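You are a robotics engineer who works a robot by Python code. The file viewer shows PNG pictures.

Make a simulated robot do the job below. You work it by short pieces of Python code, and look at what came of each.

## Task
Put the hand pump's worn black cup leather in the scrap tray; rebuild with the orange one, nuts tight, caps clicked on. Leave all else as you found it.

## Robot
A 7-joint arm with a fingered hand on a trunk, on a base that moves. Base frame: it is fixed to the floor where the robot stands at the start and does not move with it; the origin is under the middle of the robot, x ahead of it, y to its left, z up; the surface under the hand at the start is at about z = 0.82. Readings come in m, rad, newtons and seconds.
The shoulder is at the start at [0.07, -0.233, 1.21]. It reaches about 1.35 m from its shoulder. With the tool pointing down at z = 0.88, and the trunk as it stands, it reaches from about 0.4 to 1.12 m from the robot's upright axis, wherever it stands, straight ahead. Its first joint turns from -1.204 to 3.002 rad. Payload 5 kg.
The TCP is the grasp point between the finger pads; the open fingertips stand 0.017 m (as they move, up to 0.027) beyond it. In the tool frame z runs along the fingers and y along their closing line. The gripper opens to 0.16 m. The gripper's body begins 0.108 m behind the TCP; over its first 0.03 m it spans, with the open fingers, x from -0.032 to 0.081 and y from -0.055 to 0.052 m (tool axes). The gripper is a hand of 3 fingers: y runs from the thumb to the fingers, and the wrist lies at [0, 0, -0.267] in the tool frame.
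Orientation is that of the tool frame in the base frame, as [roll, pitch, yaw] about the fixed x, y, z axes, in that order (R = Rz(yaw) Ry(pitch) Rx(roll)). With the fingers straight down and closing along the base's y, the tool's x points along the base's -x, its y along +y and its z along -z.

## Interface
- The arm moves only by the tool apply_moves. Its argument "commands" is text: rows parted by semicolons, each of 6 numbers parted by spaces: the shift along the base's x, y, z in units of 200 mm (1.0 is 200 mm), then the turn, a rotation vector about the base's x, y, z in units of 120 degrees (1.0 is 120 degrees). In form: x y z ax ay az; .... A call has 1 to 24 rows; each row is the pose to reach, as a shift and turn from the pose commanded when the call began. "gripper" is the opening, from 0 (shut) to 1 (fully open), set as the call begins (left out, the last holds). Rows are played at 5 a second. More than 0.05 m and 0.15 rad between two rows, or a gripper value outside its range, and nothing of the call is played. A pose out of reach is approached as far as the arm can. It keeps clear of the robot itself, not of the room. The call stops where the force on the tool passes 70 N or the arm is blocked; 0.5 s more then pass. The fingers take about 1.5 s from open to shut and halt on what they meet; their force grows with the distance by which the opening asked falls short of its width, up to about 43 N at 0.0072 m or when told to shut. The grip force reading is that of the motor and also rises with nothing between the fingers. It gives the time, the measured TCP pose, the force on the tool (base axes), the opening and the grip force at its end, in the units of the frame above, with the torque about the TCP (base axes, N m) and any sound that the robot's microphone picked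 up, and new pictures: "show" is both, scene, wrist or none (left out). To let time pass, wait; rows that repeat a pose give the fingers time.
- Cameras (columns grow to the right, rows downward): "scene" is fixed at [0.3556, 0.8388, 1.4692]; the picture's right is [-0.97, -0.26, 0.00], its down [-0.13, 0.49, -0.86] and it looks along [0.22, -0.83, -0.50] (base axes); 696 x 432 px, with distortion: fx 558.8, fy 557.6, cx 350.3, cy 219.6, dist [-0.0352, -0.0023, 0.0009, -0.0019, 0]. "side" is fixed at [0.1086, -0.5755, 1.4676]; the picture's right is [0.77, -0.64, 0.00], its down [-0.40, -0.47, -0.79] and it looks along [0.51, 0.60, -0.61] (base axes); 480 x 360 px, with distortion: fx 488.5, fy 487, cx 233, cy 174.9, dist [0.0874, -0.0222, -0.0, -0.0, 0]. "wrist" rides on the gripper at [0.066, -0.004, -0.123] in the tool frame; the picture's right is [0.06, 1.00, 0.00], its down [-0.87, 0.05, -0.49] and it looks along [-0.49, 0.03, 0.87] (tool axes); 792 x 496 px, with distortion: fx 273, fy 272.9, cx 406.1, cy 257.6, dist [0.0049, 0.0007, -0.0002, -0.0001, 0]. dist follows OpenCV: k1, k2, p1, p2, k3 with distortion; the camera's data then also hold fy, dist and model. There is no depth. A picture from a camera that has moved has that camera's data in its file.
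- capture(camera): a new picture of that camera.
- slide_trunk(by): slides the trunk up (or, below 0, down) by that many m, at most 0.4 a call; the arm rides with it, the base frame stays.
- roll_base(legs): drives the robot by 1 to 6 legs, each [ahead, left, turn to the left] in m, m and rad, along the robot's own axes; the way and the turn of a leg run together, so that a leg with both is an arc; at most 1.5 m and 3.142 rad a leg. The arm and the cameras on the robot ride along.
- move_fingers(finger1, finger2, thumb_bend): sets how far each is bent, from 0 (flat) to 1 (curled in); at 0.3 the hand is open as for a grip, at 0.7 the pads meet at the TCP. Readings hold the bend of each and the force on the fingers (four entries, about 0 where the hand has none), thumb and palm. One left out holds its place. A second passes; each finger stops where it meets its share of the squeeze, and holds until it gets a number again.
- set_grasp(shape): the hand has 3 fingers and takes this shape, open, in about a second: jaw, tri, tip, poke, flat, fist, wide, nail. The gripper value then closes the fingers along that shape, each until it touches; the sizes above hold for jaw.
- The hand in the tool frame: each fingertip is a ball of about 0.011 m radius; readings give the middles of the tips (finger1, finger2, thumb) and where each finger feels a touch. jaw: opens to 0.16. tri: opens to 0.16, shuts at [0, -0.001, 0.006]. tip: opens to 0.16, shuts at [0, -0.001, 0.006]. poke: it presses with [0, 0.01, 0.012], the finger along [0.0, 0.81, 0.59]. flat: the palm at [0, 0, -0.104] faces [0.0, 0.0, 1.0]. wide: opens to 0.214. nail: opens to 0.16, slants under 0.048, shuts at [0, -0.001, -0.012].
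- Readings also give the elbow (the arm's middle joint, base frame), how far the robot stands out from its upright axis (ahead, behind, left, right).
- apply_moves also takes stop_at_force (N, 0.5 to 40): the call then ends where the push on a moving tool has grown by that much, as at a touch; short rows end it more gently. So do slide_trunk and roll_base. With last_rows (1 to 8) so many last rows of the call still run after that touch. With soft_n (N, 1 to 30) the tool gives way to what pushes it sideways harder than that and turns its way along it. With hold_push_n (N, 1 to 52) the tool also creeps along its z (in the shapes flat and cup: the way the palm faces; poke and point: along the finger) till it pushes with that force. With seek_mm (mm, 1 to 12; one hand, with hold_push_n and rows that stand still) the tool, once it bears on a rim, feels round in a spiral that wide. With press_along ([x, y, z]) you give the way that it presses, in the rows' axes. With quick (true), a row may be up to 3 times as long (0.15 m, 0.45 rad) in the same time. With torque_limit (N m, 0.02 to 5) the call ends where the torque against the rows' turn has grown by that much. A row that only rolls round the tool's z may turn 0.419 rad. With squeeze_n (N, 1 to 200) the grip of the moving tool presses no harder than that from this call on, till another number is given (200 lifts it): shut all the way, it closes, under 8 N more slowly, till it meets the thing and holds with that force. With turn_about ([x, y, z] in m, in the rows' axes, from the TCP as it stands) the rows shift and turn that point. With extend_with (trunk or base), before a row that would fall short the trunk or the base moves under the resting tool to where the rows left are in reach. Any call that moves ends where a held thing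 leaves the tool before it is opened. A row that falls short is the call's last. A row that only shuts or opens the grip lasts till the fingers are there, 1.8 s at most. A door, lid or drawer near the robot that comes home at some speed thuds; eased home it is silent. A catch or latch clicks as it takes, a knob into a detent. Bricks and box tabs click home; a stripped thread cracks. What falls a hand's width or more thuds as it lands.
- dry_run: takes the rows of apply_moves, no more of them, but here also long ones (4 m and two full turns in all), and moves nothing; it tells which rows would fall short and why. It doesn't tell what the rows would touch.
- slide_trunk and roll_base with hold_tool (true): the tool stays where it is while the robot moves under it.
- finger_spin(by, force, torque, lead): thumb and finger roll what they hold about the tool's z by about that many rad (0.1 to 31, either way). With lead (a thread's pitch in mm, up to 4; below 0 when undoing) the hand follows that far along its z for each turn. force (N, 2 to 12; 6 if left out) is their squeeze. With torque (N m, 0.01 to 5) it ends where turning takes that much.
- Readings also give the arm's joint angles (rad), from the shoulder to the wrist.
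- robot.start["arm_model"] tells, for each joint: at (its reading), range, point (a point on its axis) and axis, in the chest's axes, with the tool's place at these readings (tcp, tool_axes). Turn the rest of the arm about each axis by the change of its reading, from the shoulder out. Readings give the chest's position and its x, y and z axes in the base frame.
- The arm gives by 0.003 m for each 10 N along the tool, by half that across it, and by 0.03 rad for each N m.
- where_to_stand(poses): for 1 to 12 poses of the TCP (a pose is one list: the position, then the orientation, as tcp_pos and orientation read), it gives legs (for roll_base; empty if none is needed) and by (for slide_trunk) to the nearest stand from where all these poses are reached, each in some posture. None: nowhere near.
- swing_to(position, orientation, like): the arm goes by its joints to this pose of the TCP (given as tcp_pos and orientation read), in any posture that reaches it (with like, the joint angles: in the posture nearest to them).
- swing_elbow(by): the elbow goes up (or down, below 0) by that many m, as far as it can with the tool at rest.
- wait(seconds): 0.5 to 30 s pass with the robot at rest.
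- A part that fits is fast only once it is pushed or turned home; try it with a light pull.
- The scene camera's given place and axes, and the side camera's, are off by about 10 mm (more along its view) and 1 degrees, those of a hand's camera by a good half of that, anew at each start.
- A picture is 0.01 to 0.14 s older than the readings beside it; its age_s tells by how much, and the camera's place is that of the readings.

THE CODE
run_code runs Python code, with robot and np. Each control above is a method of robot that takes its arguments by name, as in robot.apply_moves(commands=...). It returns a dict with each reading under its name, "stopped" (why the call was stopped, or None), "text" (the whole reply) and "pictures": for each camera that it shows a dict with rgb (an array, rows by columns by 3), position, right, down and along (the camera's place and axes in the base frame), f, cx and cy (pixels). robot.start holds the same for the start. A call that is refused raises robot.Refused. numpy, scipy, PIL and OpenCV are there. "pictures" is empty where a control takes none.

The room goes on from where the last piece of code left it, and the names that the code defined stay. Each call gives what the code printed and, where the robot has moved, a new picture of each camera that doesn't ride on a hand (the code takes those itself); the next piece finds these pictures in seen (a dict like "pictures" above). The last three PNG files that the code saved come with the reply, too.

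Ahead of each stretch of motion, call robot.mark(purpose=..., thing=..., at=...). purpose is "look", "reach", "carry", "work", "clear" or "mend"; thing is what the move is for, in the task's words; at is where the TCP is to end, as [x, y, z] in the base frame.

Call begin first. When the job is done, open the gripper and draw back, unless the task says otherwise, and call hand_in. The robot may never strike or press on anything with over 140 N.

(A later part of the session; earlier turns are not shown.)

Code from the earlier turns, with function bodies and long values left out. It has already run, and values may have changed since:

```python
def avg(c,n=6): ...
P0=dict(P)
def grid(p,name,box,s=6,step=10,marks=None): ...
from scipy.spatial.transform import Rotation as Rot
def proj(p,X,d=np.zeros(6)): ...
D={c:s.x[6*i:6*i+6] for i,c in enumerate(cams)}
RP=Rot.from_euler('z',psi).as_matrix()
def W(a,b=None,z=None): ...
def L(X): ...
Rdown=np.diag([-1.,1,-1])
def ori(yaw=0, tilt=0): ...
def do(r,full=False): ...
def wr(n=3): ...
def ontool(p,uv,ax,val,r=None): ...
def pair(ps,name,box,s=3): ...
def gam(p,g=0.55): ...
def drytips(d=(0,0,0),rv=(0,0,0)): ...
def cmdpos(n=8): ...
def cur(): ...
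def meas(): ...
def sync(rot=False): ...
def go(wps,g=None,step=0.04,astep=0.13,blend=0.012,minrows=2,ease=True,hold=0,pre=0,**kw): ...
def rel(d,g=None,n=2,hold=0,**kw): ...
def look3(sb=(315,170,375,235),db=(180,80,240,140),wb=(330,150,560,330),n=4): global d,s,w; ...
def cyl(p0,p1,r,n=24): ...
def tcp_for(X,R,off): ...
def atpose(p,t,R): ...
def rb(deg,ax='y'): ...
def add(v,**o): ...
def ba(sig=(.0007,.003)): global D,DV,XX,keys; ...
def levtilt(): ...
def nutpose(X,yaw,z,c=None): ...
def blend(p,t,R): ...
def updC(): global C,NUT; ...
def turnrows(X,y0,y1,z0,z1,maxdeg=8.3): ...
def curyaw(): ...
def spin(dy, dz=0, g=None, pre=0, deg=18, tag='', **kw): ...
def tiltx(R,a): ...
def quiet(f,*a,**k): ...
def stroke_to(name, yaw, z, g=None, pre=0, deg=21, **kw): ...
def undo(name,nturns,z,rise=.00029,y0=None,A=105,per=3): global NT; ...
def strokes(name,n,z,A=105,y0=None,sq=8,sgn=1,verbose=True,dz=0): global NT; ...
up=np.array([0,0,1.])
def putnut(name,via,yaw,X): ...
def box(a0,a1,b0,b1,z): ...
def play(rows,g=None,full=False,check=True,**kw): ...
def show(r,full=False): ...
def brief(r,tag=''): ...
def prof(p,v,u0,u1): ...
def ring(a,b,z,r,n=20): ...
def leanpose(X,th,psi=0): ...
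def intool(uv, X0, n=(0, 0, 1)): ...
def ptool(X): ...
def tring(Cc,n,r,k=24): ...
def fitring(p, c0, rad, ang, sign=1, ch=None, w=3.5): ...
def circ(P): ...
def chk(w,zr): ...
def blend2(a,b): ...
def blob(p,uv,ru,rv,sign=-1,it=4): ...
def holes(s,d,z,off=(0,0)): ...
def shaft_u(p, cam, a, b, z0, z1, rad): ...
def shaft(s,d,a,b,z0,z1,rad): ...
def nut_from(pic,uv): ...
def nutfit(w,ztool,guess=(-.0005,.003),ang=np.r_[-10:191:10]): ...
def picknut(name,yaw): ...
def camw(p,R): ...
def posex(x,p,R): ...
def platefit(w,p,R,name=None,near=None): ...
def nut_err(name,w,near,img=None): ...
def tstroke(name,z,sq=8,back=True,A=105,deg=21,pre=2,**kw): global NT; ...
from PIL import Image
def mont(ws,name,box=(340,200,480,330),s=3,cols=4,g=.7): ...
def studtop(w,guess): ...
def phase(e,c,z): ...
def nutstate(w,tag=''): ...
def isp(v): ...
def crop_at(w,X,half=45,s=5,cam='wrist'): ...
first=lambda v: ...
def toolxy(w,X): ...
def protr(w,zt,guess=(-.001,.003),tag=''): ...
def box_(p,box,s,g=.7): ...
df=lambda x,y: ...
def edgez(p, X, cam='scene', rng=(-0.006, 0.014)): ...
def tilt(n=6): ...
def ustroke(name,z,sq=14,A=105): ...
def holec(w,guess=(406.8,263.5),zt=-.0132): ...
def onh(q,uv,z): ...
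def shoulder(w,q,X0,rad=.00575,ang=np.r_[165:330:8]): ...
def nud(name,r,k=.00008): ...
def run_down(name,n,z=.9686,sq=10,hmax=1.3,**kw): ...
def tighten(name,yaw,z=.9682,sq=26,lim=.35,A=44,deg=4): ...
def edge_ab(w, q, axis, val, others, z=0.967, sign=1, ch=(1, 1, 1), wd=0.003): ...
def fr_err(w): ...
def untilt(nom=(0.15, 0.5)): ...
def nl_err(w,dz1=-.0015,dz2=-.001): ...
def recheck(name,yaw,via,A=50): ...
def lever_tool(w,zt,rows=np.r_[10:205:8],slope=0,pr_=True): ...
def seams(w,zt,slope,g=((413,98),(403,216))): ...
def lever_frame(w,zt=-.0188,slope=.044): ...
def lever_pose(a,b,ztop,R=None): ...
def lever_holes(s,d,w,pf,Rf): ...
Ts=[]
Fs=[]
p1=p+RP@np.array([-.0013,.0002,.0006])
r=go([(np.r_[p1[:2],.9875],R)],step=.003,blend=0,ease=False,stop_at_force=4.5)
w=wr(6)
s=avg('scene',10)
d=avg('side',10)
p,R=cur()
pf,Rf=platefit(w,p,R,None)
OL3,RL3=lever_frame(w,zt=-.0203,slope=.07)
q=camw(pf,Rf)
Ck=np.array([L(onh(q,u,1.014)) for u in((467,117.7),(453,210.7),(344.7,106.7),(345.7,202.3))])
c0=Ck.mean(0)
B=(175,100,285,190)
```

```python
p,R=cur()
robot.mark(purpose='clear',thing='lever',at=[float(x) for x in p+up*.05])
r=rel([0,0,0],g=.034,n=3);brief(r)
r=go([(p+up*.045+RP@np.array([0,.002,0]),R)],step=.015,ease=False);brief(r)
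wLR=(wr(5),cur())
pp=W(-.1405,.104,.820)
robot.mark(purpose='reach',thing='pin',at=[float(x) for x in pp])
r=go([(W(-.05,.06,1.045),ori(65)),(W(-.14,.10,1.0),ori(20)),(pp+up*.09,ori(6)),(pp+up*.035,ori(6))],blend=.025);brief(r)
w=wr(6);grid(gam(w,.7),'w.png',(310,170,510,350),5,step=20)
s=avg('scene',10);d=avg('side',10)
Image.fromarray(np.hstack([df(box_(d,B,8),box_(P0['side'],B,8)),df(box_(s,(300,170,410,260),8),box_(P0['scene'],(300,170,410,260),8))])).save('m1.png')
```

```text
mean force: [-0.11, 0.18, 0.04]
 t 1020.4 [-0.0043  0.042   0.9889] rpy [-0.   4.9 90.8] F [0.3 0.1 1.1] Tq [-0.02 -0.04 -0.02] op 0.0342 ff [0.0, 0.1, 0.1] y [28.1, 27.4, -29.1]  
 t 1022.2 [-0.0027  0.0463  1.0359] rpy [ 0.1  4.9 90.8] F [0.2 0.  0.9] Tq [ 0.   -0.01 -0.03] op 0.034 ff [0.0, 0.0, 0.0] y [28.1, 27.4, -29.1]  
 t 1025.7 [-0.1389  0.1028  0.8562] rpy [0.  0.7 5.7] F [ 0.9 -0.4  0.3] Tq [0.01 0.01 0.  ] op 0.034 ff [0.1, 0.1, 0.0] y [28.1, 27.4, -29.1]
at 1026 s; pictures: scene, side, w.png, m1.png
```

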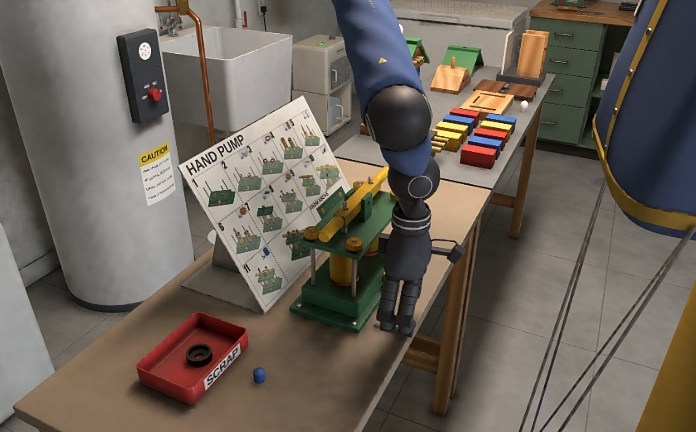

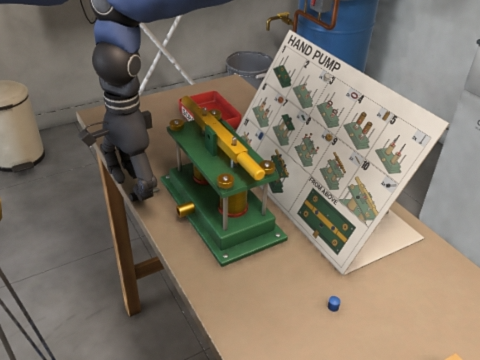

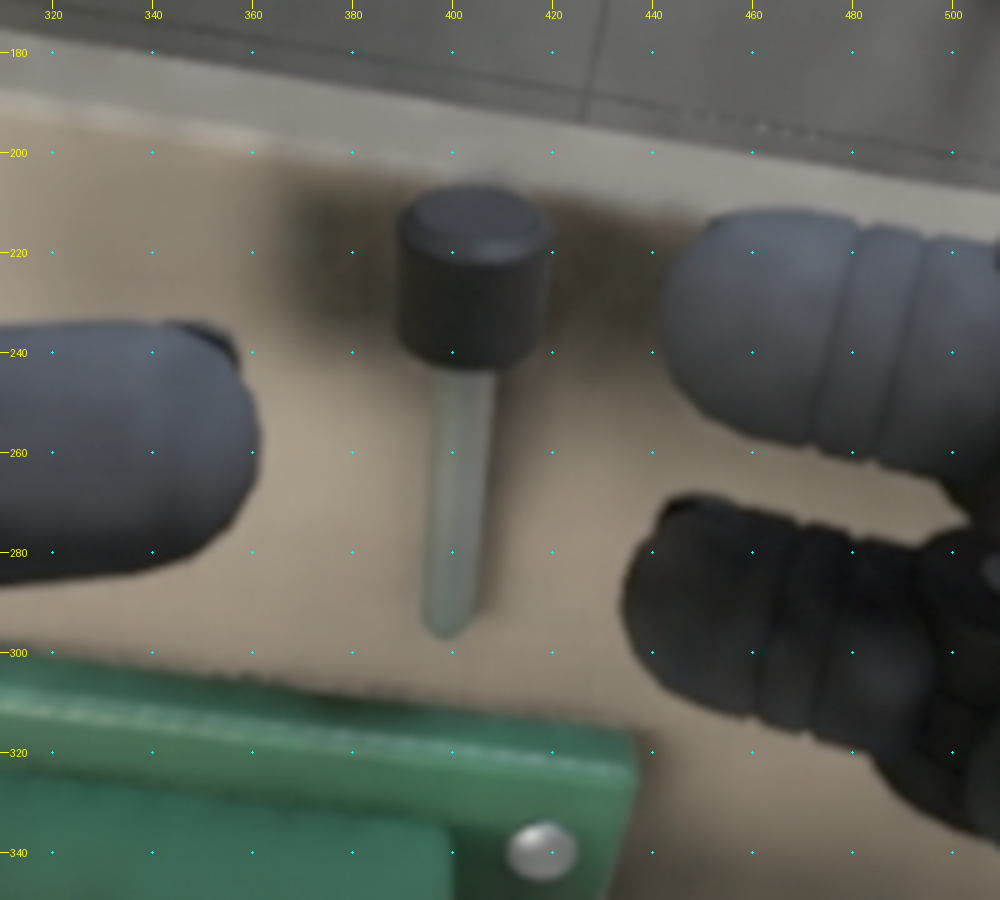

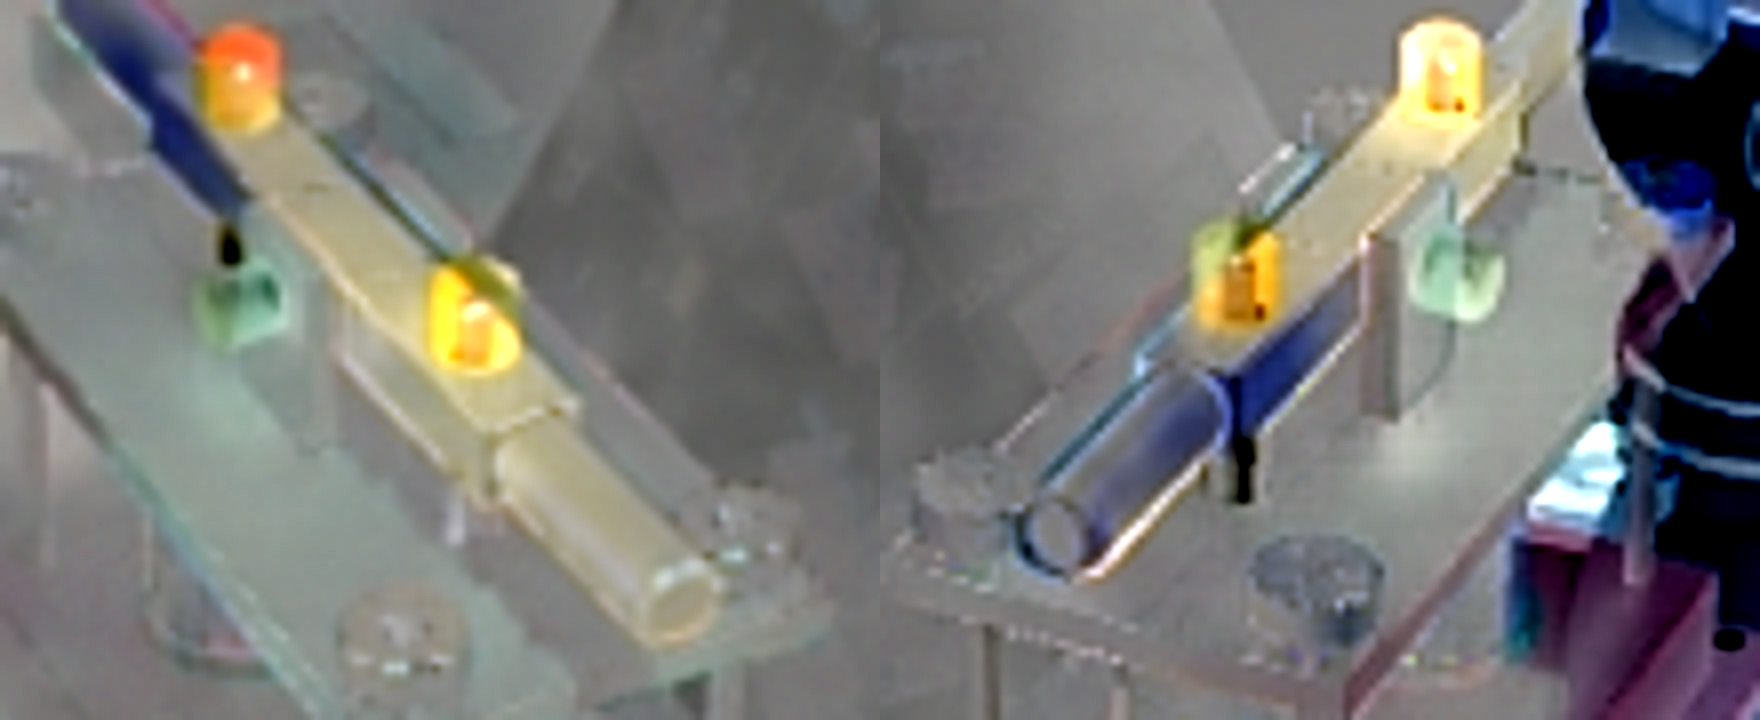

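```python
def pin_marks(H,ax):
    ax=np.array(ax)/np.linalg.norm(ax)
    P_=[tring(H-ax*.0075,ax,.0072),tring(H-ax*.0062,ax,.0085),tring(H+ax*.0075,ax,.0085),tring(H+ax*.054,ax,.003),tring(H+ax*.03,ax,.003),(H+ax*.0565)[None]]
    return np.vstack(P_)
p,R=cur();zt=p[2]+.0005-.829
F0=intool(np.array([[404.5,214.3]]),zt);T0=intool(np.array([[398.5,294.5]]),zt+.0052);print(F0,T0,np.linalg.norm(T0-F0))
ax=(T0-F0)/np.linalg.norm(T0-F0);H=F0+ax*.0075;print('head',H,'ax',ax,np.degrees(np.arctan2(ax[1],-ax[0])),L(p+R@H))
grid(gam(w,.6),'w.png',(365,195,445,305),10,step=10,marks=ptool(pin_marks(H,ax)))
```

```text
[0.0073 0.     0.0265] [-0.0542 -0.0004  0.0317] 0.061721937814378985
head [-0.0002 -0.      0.0271] ax [-0.9964 -0.0067  0.0842] -0.38809047803363017 [-0.1403  0.104   0.8279]
at 1026 s; pictures: w.png
```

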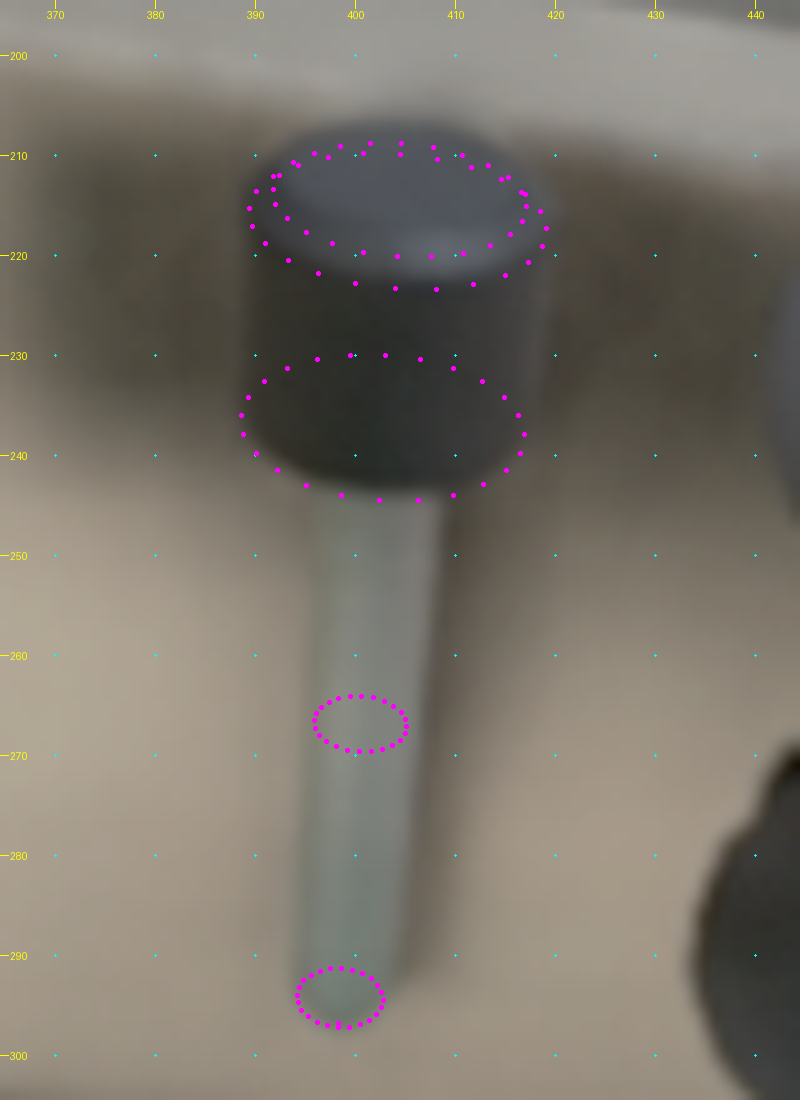

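```python
p,R=cur();pg=p+R@np.array([.0002,-.0005,0])
r=go([(np.r_[pg[:2],.826],R)],g=.030,step=.012);brief(r)
r=go([(np.r_[pg[:2],.8185],R)],step=.0025,ease=False,stop_at_force=2.5);brief(r)
w0=wr(4)
if cur()[0][2]<.8195: r=rel([0,0,.8195-cur()[0][2]],g=.004,n=6,squeeze_n=7)
else: r=rel([0,0,0],g=.004,n=6,squeeze_n=7)
brief(r);w1=wr(4)
mont([w0,w1],'m1.png',box=(340,200,470,350),cols=2,s=6)
```

```text
t 1026.7 [-0.1399  0.1039  0.8267] rpy [0.1 0.7 5.7] F [ 0.3 -0.6 -0.2] Tq [ 0.    0.03 -0.03] op 0.0295 ff [0.0, 0.1, 0.0] y [25.0, 25.0, -26.5]  
 t 1027.7 [-0.1414  0.103   0.8194] rpy [0.1 0.7 5.7] F [-0.6  0.3 -0.2] Tq [-0.01  0.01  0.02] op 0.0296 ff [0.0, 0.0, 0.0] y [25.0, 25.0, -26.5]  
    touch: [[0.0095, 0.0086, -0.0113], [-0.0105, 0.0073, -0.0109], [0.0007, -0.0084, -0.011]]
 t 1030.1 [-0.1409  0.1037  0.8188] rpy [0.1 0.7 5.7] F [-0.6 -0.3  0.8] Tq [0.05 0.02 0.02] op 0.009 ff [3.1, 3.5, 5.8] y [14.2, 12.7, -17.9]
at 1030 s; pictures: scene, side, m1.png
```

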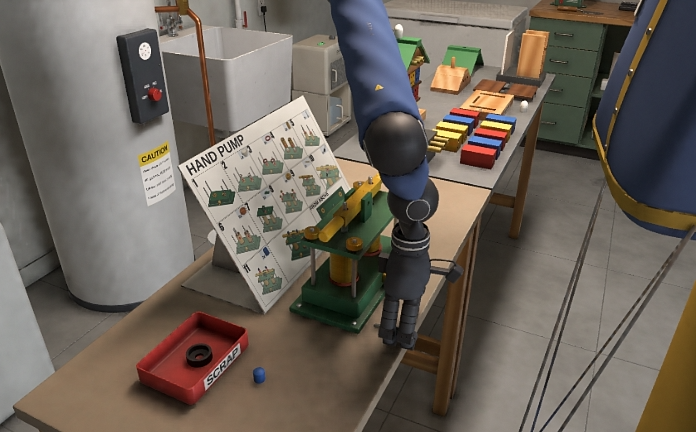

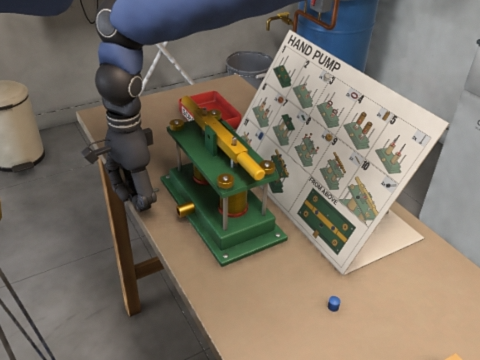

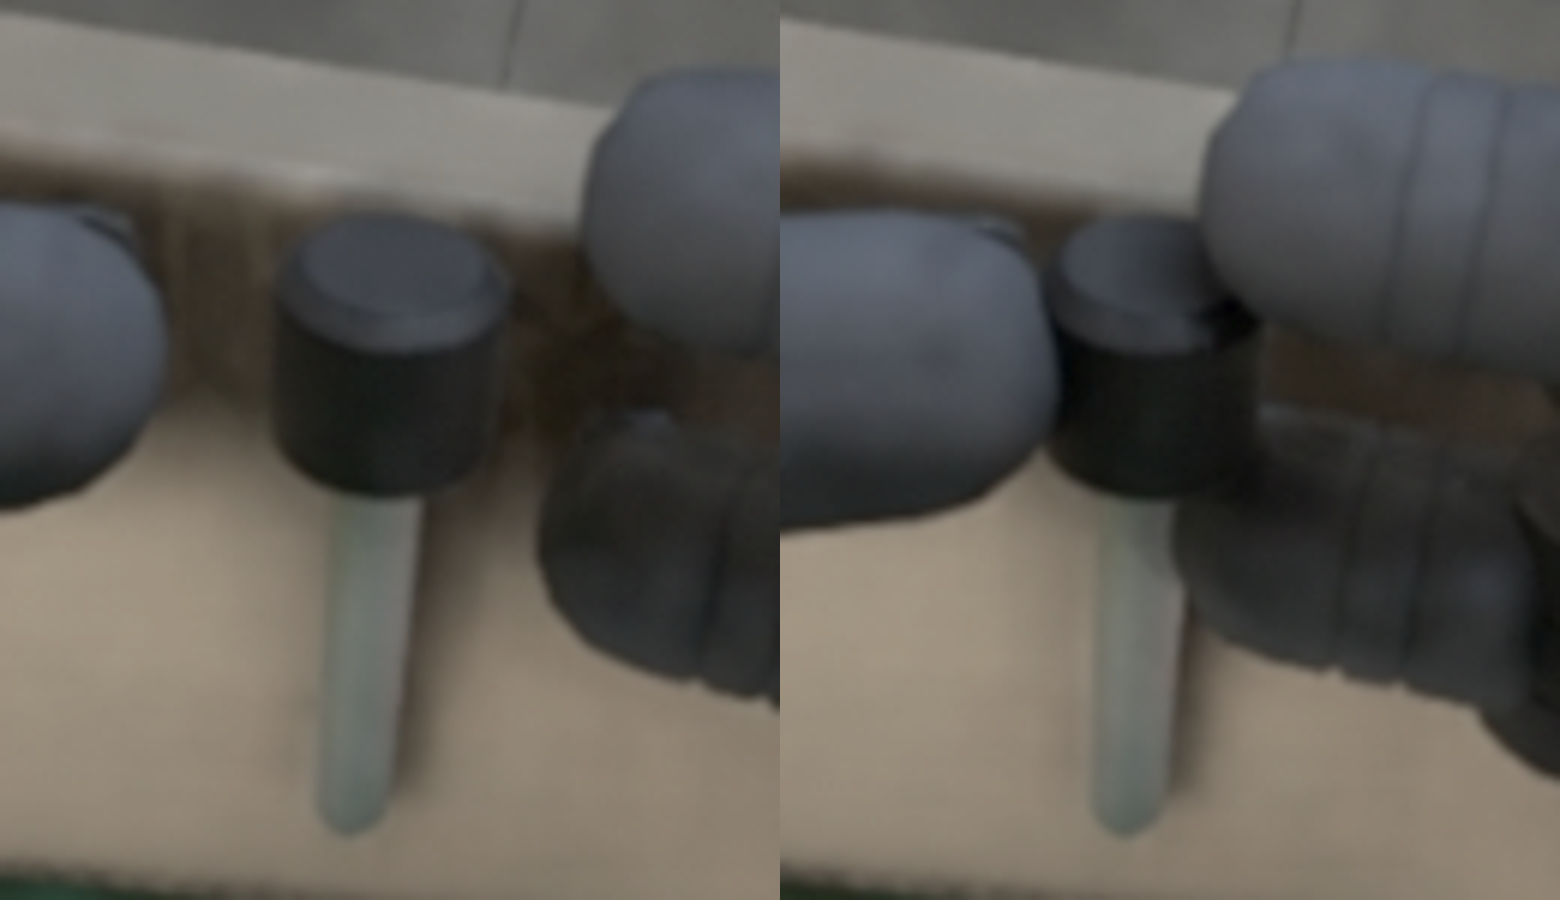

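```python
robot.mark(purpose='carry',thing='pin',at=[float(x) for x in W(-.05,0,.991)])
r=rel([.002,0,.012],n=3);brief(r);w2=wr(5)
mont([w1,w2],'m1.png',box=(340,200,470,350),cols=2,s=6)
s=avg('scene',8);d=avg('side',8)
X=W(-.11,.107,.835);Image.fromarray(np.hstack([crop_at(d,X,35,10,'side'),crop_at(s,X,35,10,'scene')])).save('m2.png')
```

```text
touch: [[0.0089, 0.0089, -0.0113], [-0.0096, 0.0069, -0.0113], [0.0004, -0.0079, -0.0106]]
 t 1031.1 [-0.139   0.104   0.8328] rpy [0.1 0.7 5.7] F [ 0.5 -0.   0.5] Tq [-0.02  0.03  0.  ] op 0.009 ff [3.2, 3.4, 5.9] y [14.2, 12.7, -17.9]
at 1031 s; pictures: scene, side, m1.png, m2.png
```

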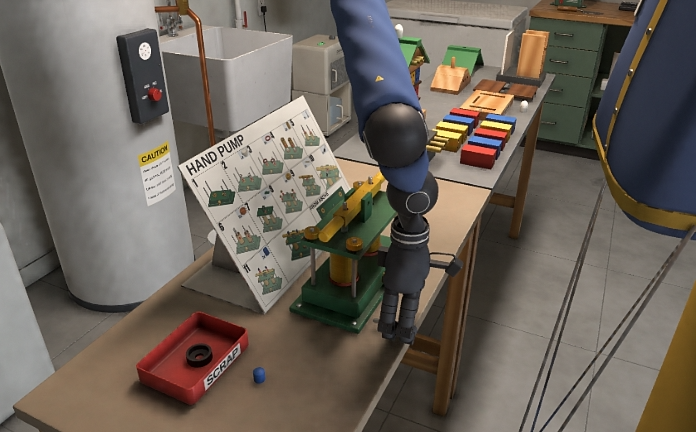

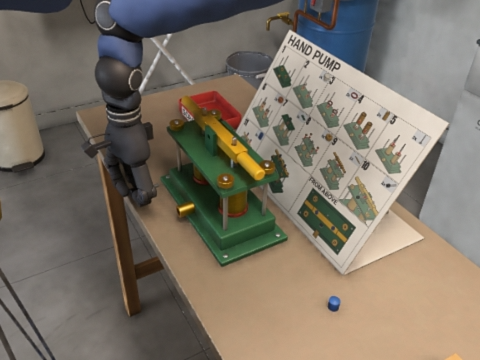

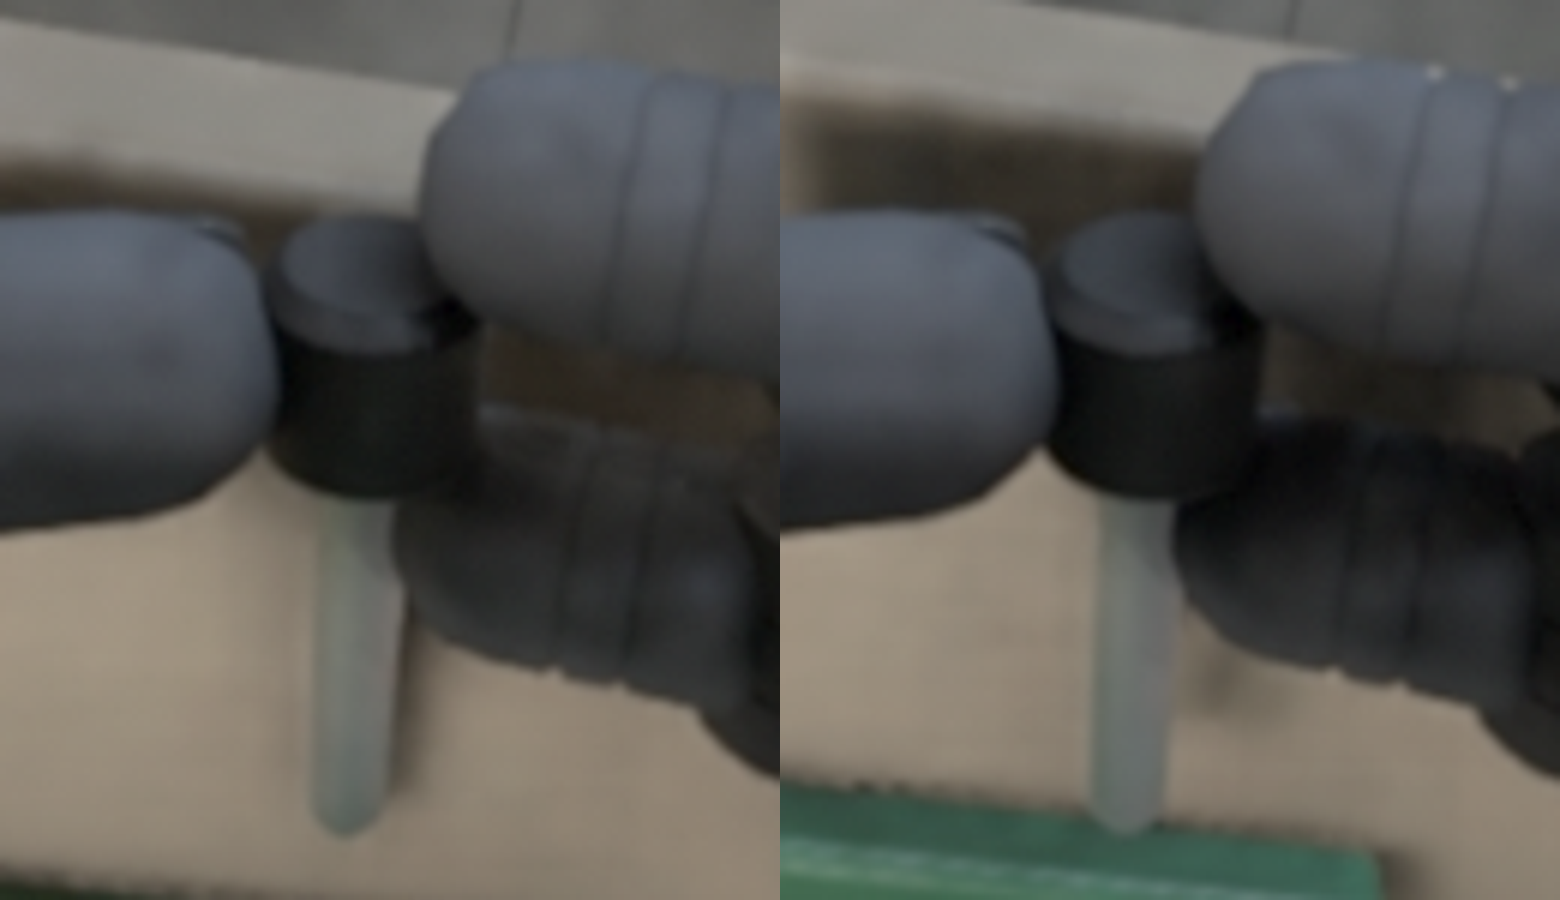

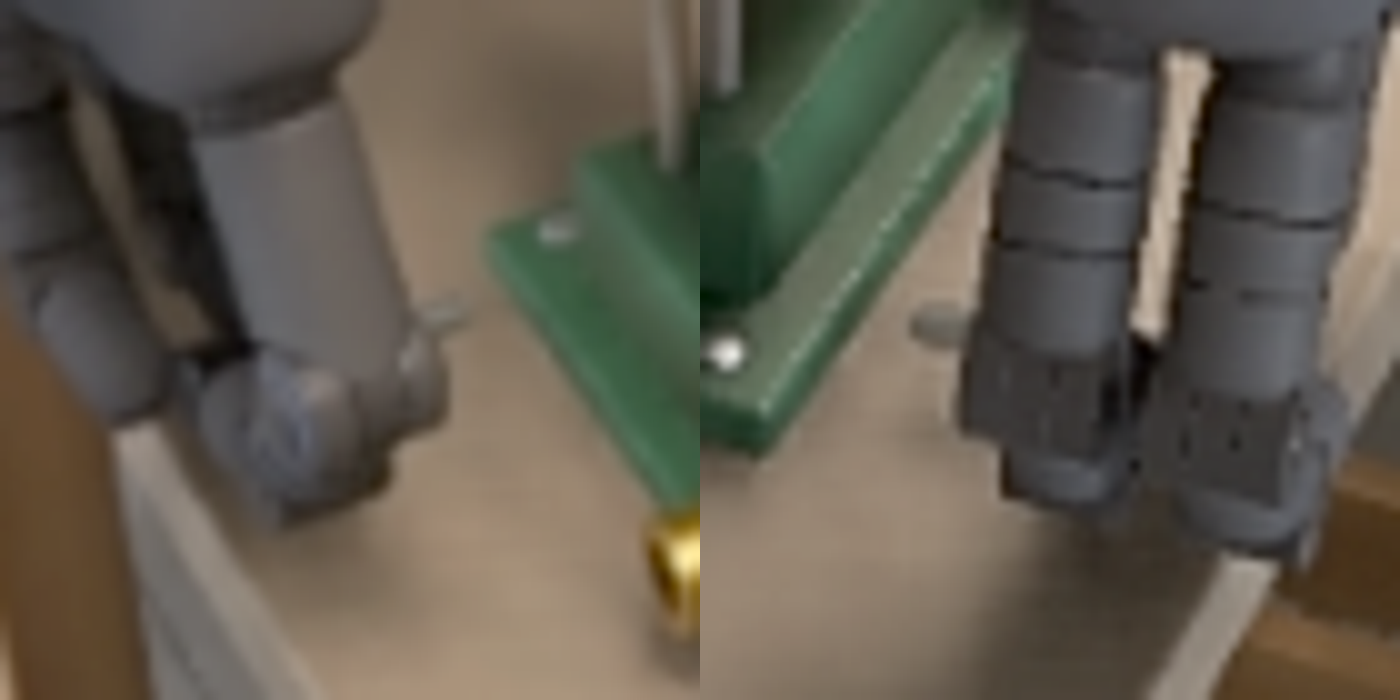

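```python
def pin_marks(H,ax,Ls=.0565):
    ax=np.array(ax)/np.linalg.norm(ax)
    P_=[tring(H-ax*.008,ax,.007),tring(H-ax*.006,ax,.009),tring(H+ax*.008,ax,.009),tring(H+ax*(Ls-.003),ax,.0036),tring(H+ax*.03,ax,.0036),tring(H+ax*Ls,ax,.0015)]
    return np.vstack(P_)
F0=intool(np.array([[403.2,243.3]]),-.0110);T0=intool(np.array([[397.8,337.3]]),-.0052);print(F0,T0,np.linalg.norm(T0-F0))
AX=(T0-F0)/np.linalg.norm(T0-F0);HP=F0+AX*.008;LS=np.linalg.norm(T0-HP);print(HP,AX,LS)
grid(gam(w2,.6),'w.png',(365,220,445,345),9,step=10,marks=ptool(pin_marks(HP,AX,LS)))
def pin_R(AX):
    ex=-AX;ez=np.array([0,0,1.]);ez=ez-ex*(ez@ex);ez/=np.linalg.norm(ez);return ori(.3)@np.c_[ex,np.cross(ez,ex),ez].T
Rp=pin_R(AX);pv=W(-.029,-.0005,1.001)-Rp@T0;print(L(pv),Rot.from_matrix(RP.T@Rp@Rdown).as_euler('xyz',degrees=True))
```

```text
[ 0.0081 -0.0002 -0.011 ] [-0.0569  0.0004 -0.0052] 0.06524845407548166
[ 0.0001 -0.0001 -0.0103] [-0.996   0.0098  0.0889] 0.05724845407548165
[-0.0852 -0.0007  0.9908] [ 0.0504 -5.0996 -0.2674]
at 1031 s; pictures: w.png
```

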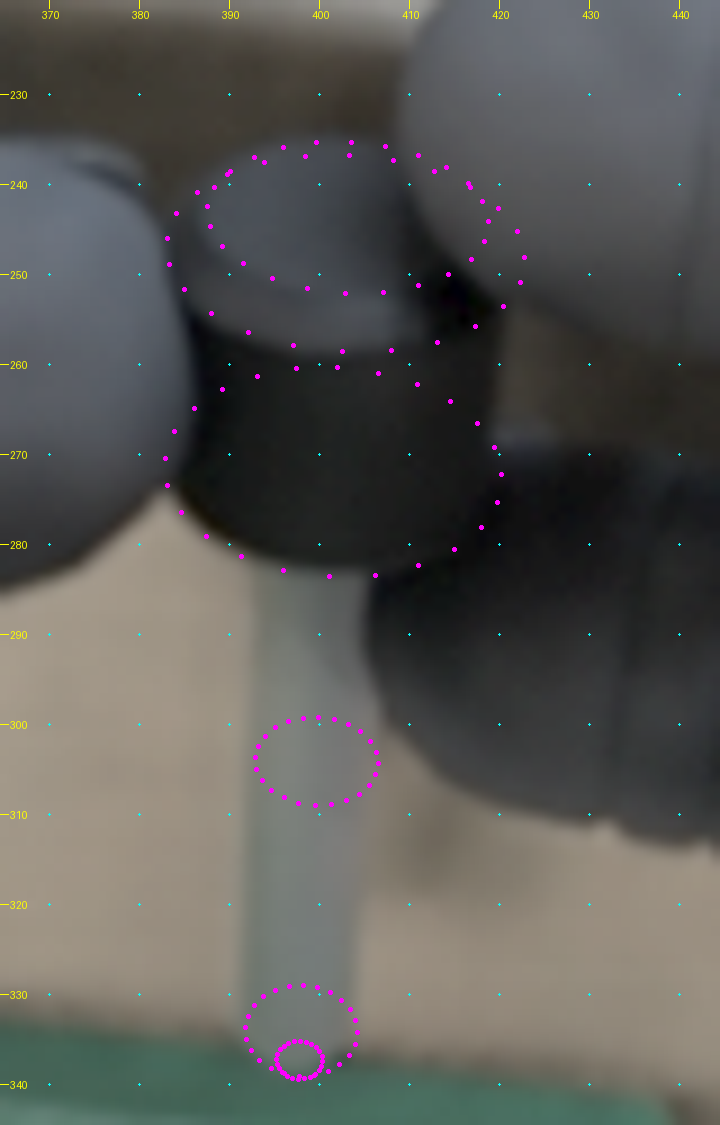

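```python
p,R=cur()
r=go([(W(-.133,.095,.90),ori(4)),(W(-.125,.03,.978),Rp),(W(-.11,-.0007,.991),Rp),(pv,Rp)],blend=.02,step=.022);brief(r)
w=wr(8);s=avg('scene',12);d=avg('side',12);p,R=cur()
q=camw(p,R);M=np.vstack([ptool(pin_marks(HP,AX,LS)),proj(q,np.array([W(-.02,.0045*np.cos(t),1.001+.0045*np.sin(t)) for t in np.r_[0:6.28:.4]]),D['wrist'])])
grid(gam(w,.6),'w.png',(350,270,450,390),10,step=10,marks=M)
X=W(-.027,0,1.001);Image.fromarray(np.hstack([crop_at(d,X,22,18,'side'),crop_at(s,X,22,18,'scene')])).save('m2.png')
```

```text
touch: [[0.0089, 0.008, -0.011], [-0.0105, 0.0066, -0.0108], [0.0001, -0.0076, -0.011]]
 t 1034.2 [-0.0853 -0.      0.9911] rpy [ 0.1 -4.5 -0.8] F [-0.3  0.4 -0.8] Tq [ 0.01 -0.01  0.01] op 0.0089 ff [3.2, 3.5, 5.7] y [14.2, 12.7, -17.9]
at 1034 s; pictures: scene, side, w.png, m2.png
```

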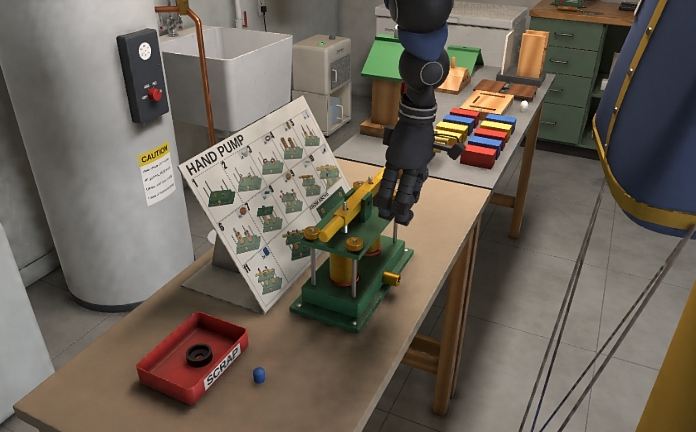

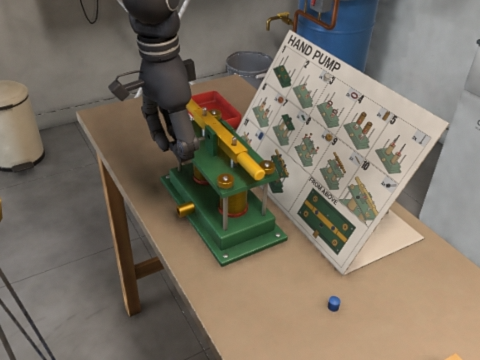

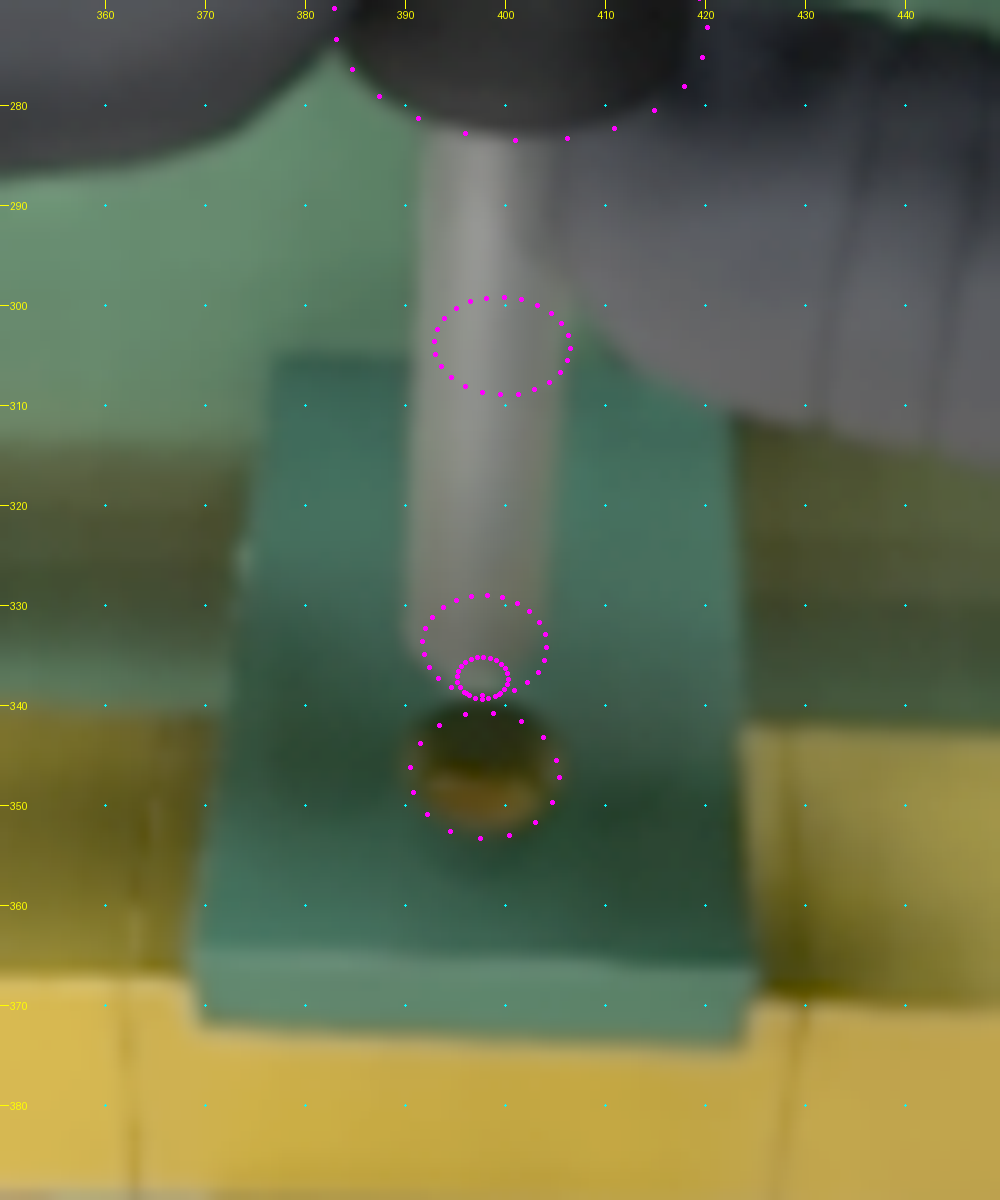

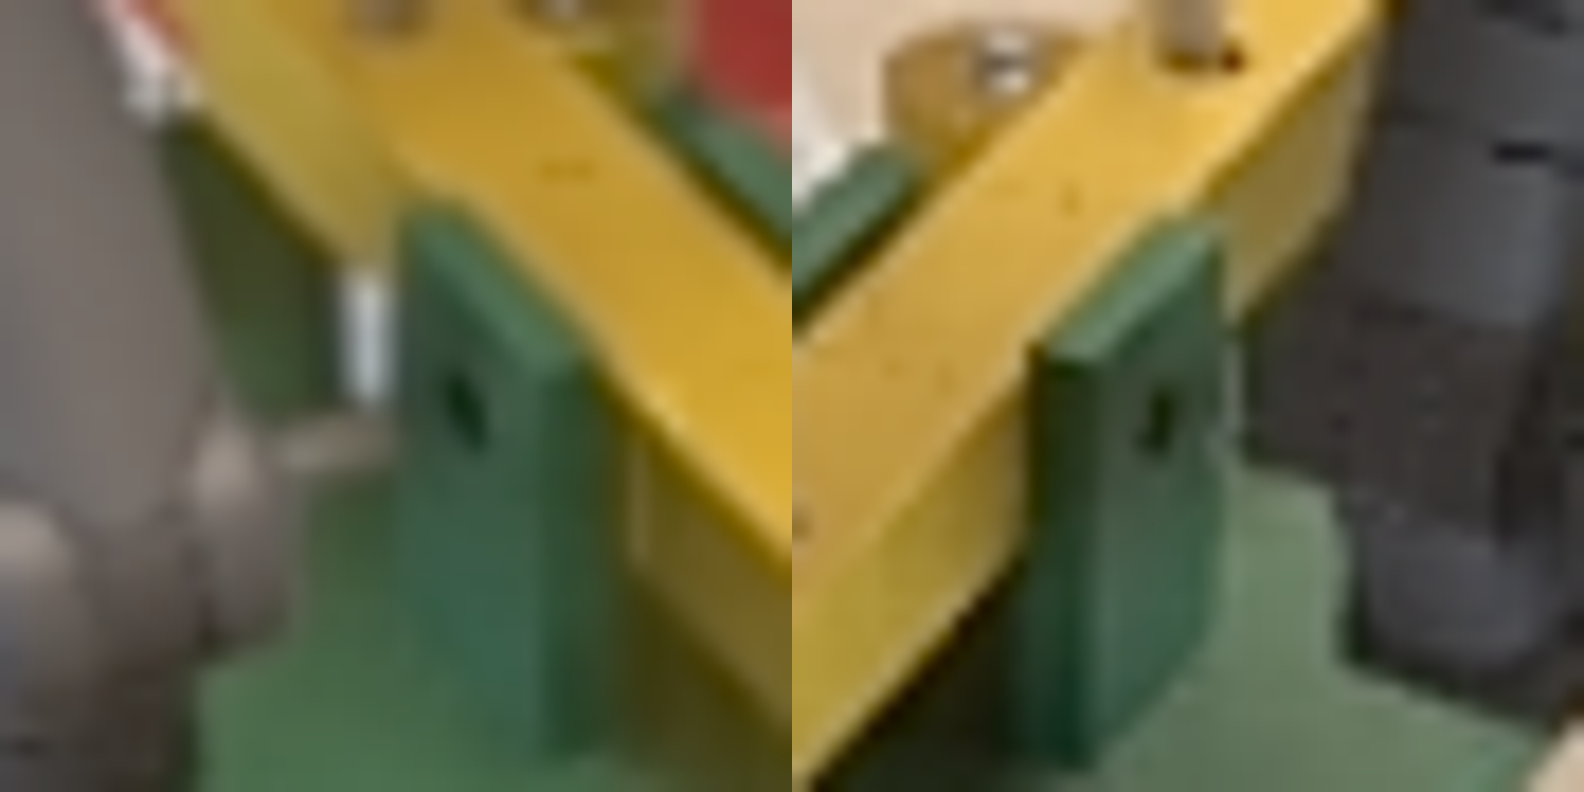

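```python
p,R=cur();p1=p+RP@np.array([.005,.0003,.0002])
robot.mark(purpose='work',thing='pin',at=[float(x) for x in p1+RP@np.array([.0315,0,0])])
r=go([(p1,R),(p1+RP@np.array([.0315,0,0]),R)],step=.0025,blend=0,ease=False,stop_at_force=3);brief(r)
w=wr(6);s=avg('scene',8);d=avg('side',8)
grid(gam(w,.6),'w.png',(340,200,470,360),7,step=10,marks=ptool(pin_marks(HP,AX,LS)))
X=W(-.027,0,1.001);Image.fromarray(np.hstack([crop_at(d,X,30,12,'side'),crop_at(s,X,30,12,'scene')])).save('m2.png')
```

```text
touch: [[0.009, 0.0071, -0.0109], [-0.01, 0.0063, -0.0119], [-0.0007, -0.0094, -0.0107]]
 t 1037.7 [-0.0495  0.0003  0.9906] rpy [ 0.1 -4.5 -0.8] F [-0.9  0.6 -1.5] Tq [-0.04  0.03 -0.02] op 0.0089 ff [3.2, 2.5, 3.7] y [14.1, 12.7, -17.1]
at 1038 s; pictures: scene, side, w.png, m2.png
```

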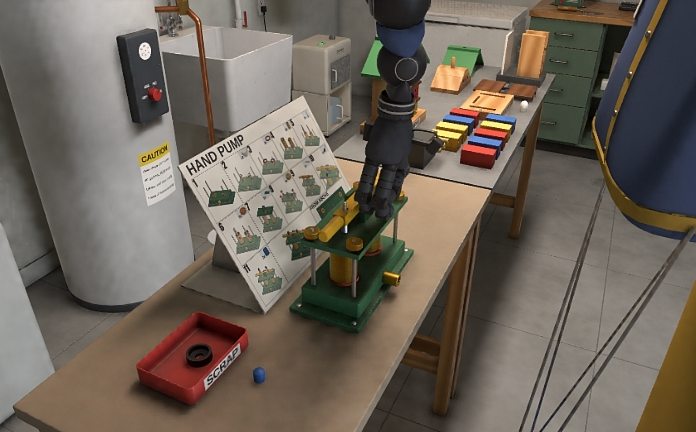

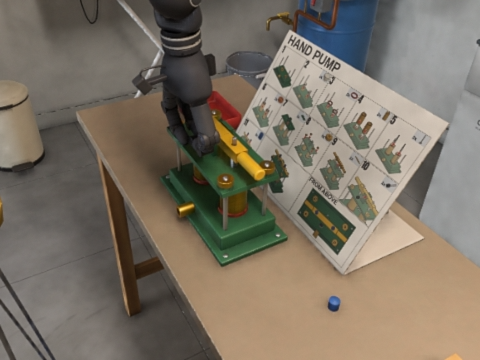

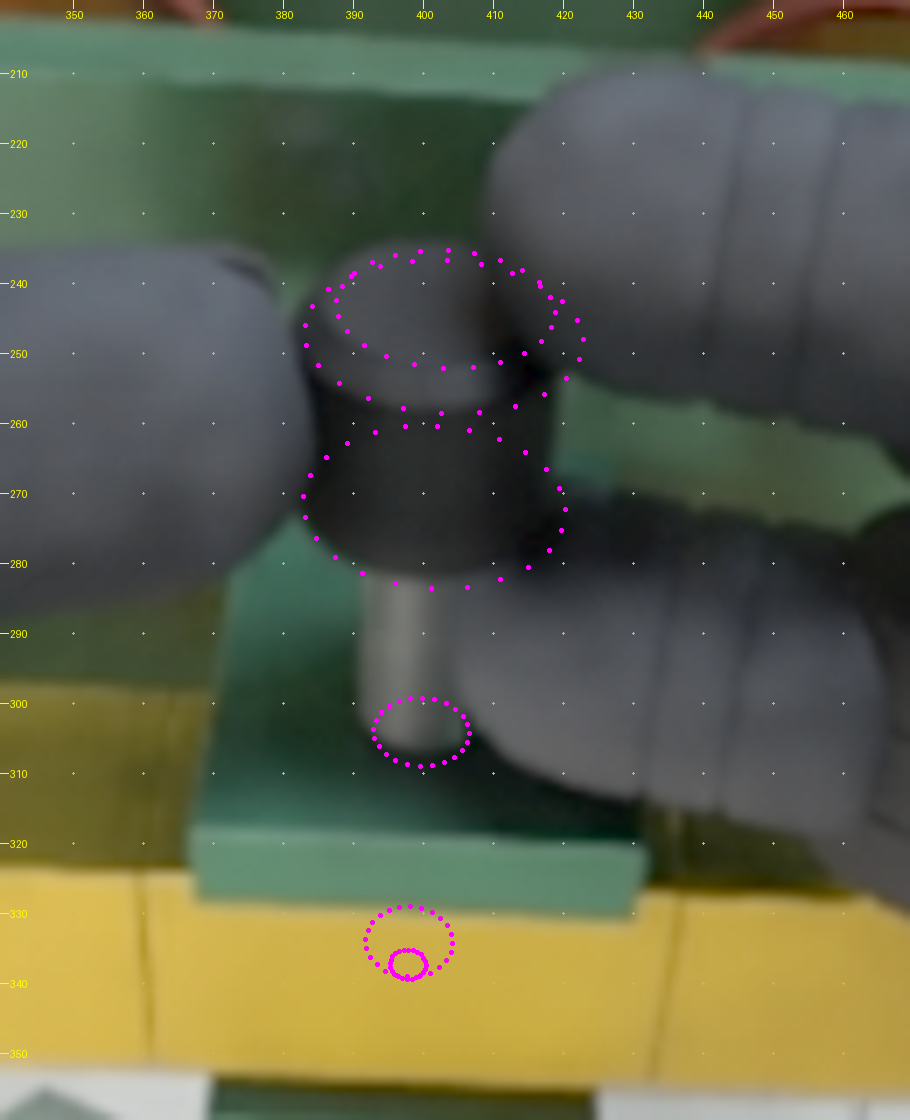

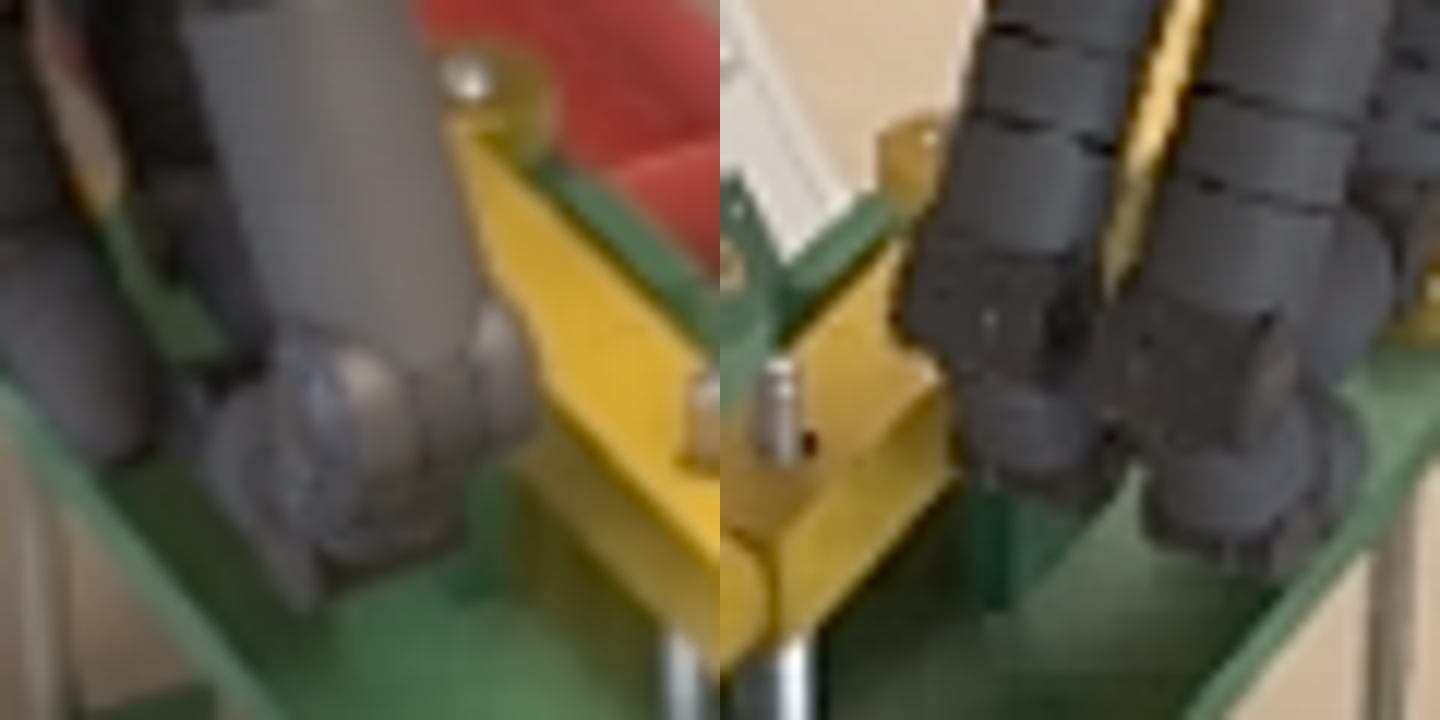

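```python
p,R=cur()
r=rel([0,0,0],g=.027,n=3);brief(r);w0=wr(4)
ft=np.array(r['fingertips'][1]);print(ft)
tp=lambda a,b,z: W(a,b,z)-R@ft
r=go([(p+RP@np.array([-.036,0,0]),R),(tp(-.0745,-.004,1.0),R),(tp(-.074,-.0003,1.0),R)],step=.014,blend=.004);brief(r)
w=wr(5)
mont([w0,w],'m1.png',box=(340,200,490,380),cols=2,s=5)
s=avg('scene',8);d=avg('side',8)
X=W(-.045,0,1.001);Image.fromarray(np.hstack([crop_at(d,X,30,12,'side'),crop_at(s,X,30,12,'scene')])).save('m2.png')
```

```text
mean force: [-0.43, -0.25, -0.18]
 t 1039.4 [-0.0492  0.0003  0.991 ] rpy [ 0.1 -4.5 -0.8] F [ 0.7 -0.1 -0.3] Tq [ 0.03 -0.    0.  ] op 0.0246 ff [0.0, 0.0, 0.0] y [24.2, 23.6, -26.3]  
[-0.0157  0.0236 -0.0123]
 t 1040.9 [-0.0896 -0.0242  0.9861] rpy [ 0.1 -4.7 -0.6] F [ 0.  -0.1 -0.8] Tq [-0.03  0.01  0.01] op 0.0247 ff [0.0, 0.1, 0.1] y [24.2, 23.6, -26.3]
at 1041 s; pictures: scene, side, m1.png, m2.png
```

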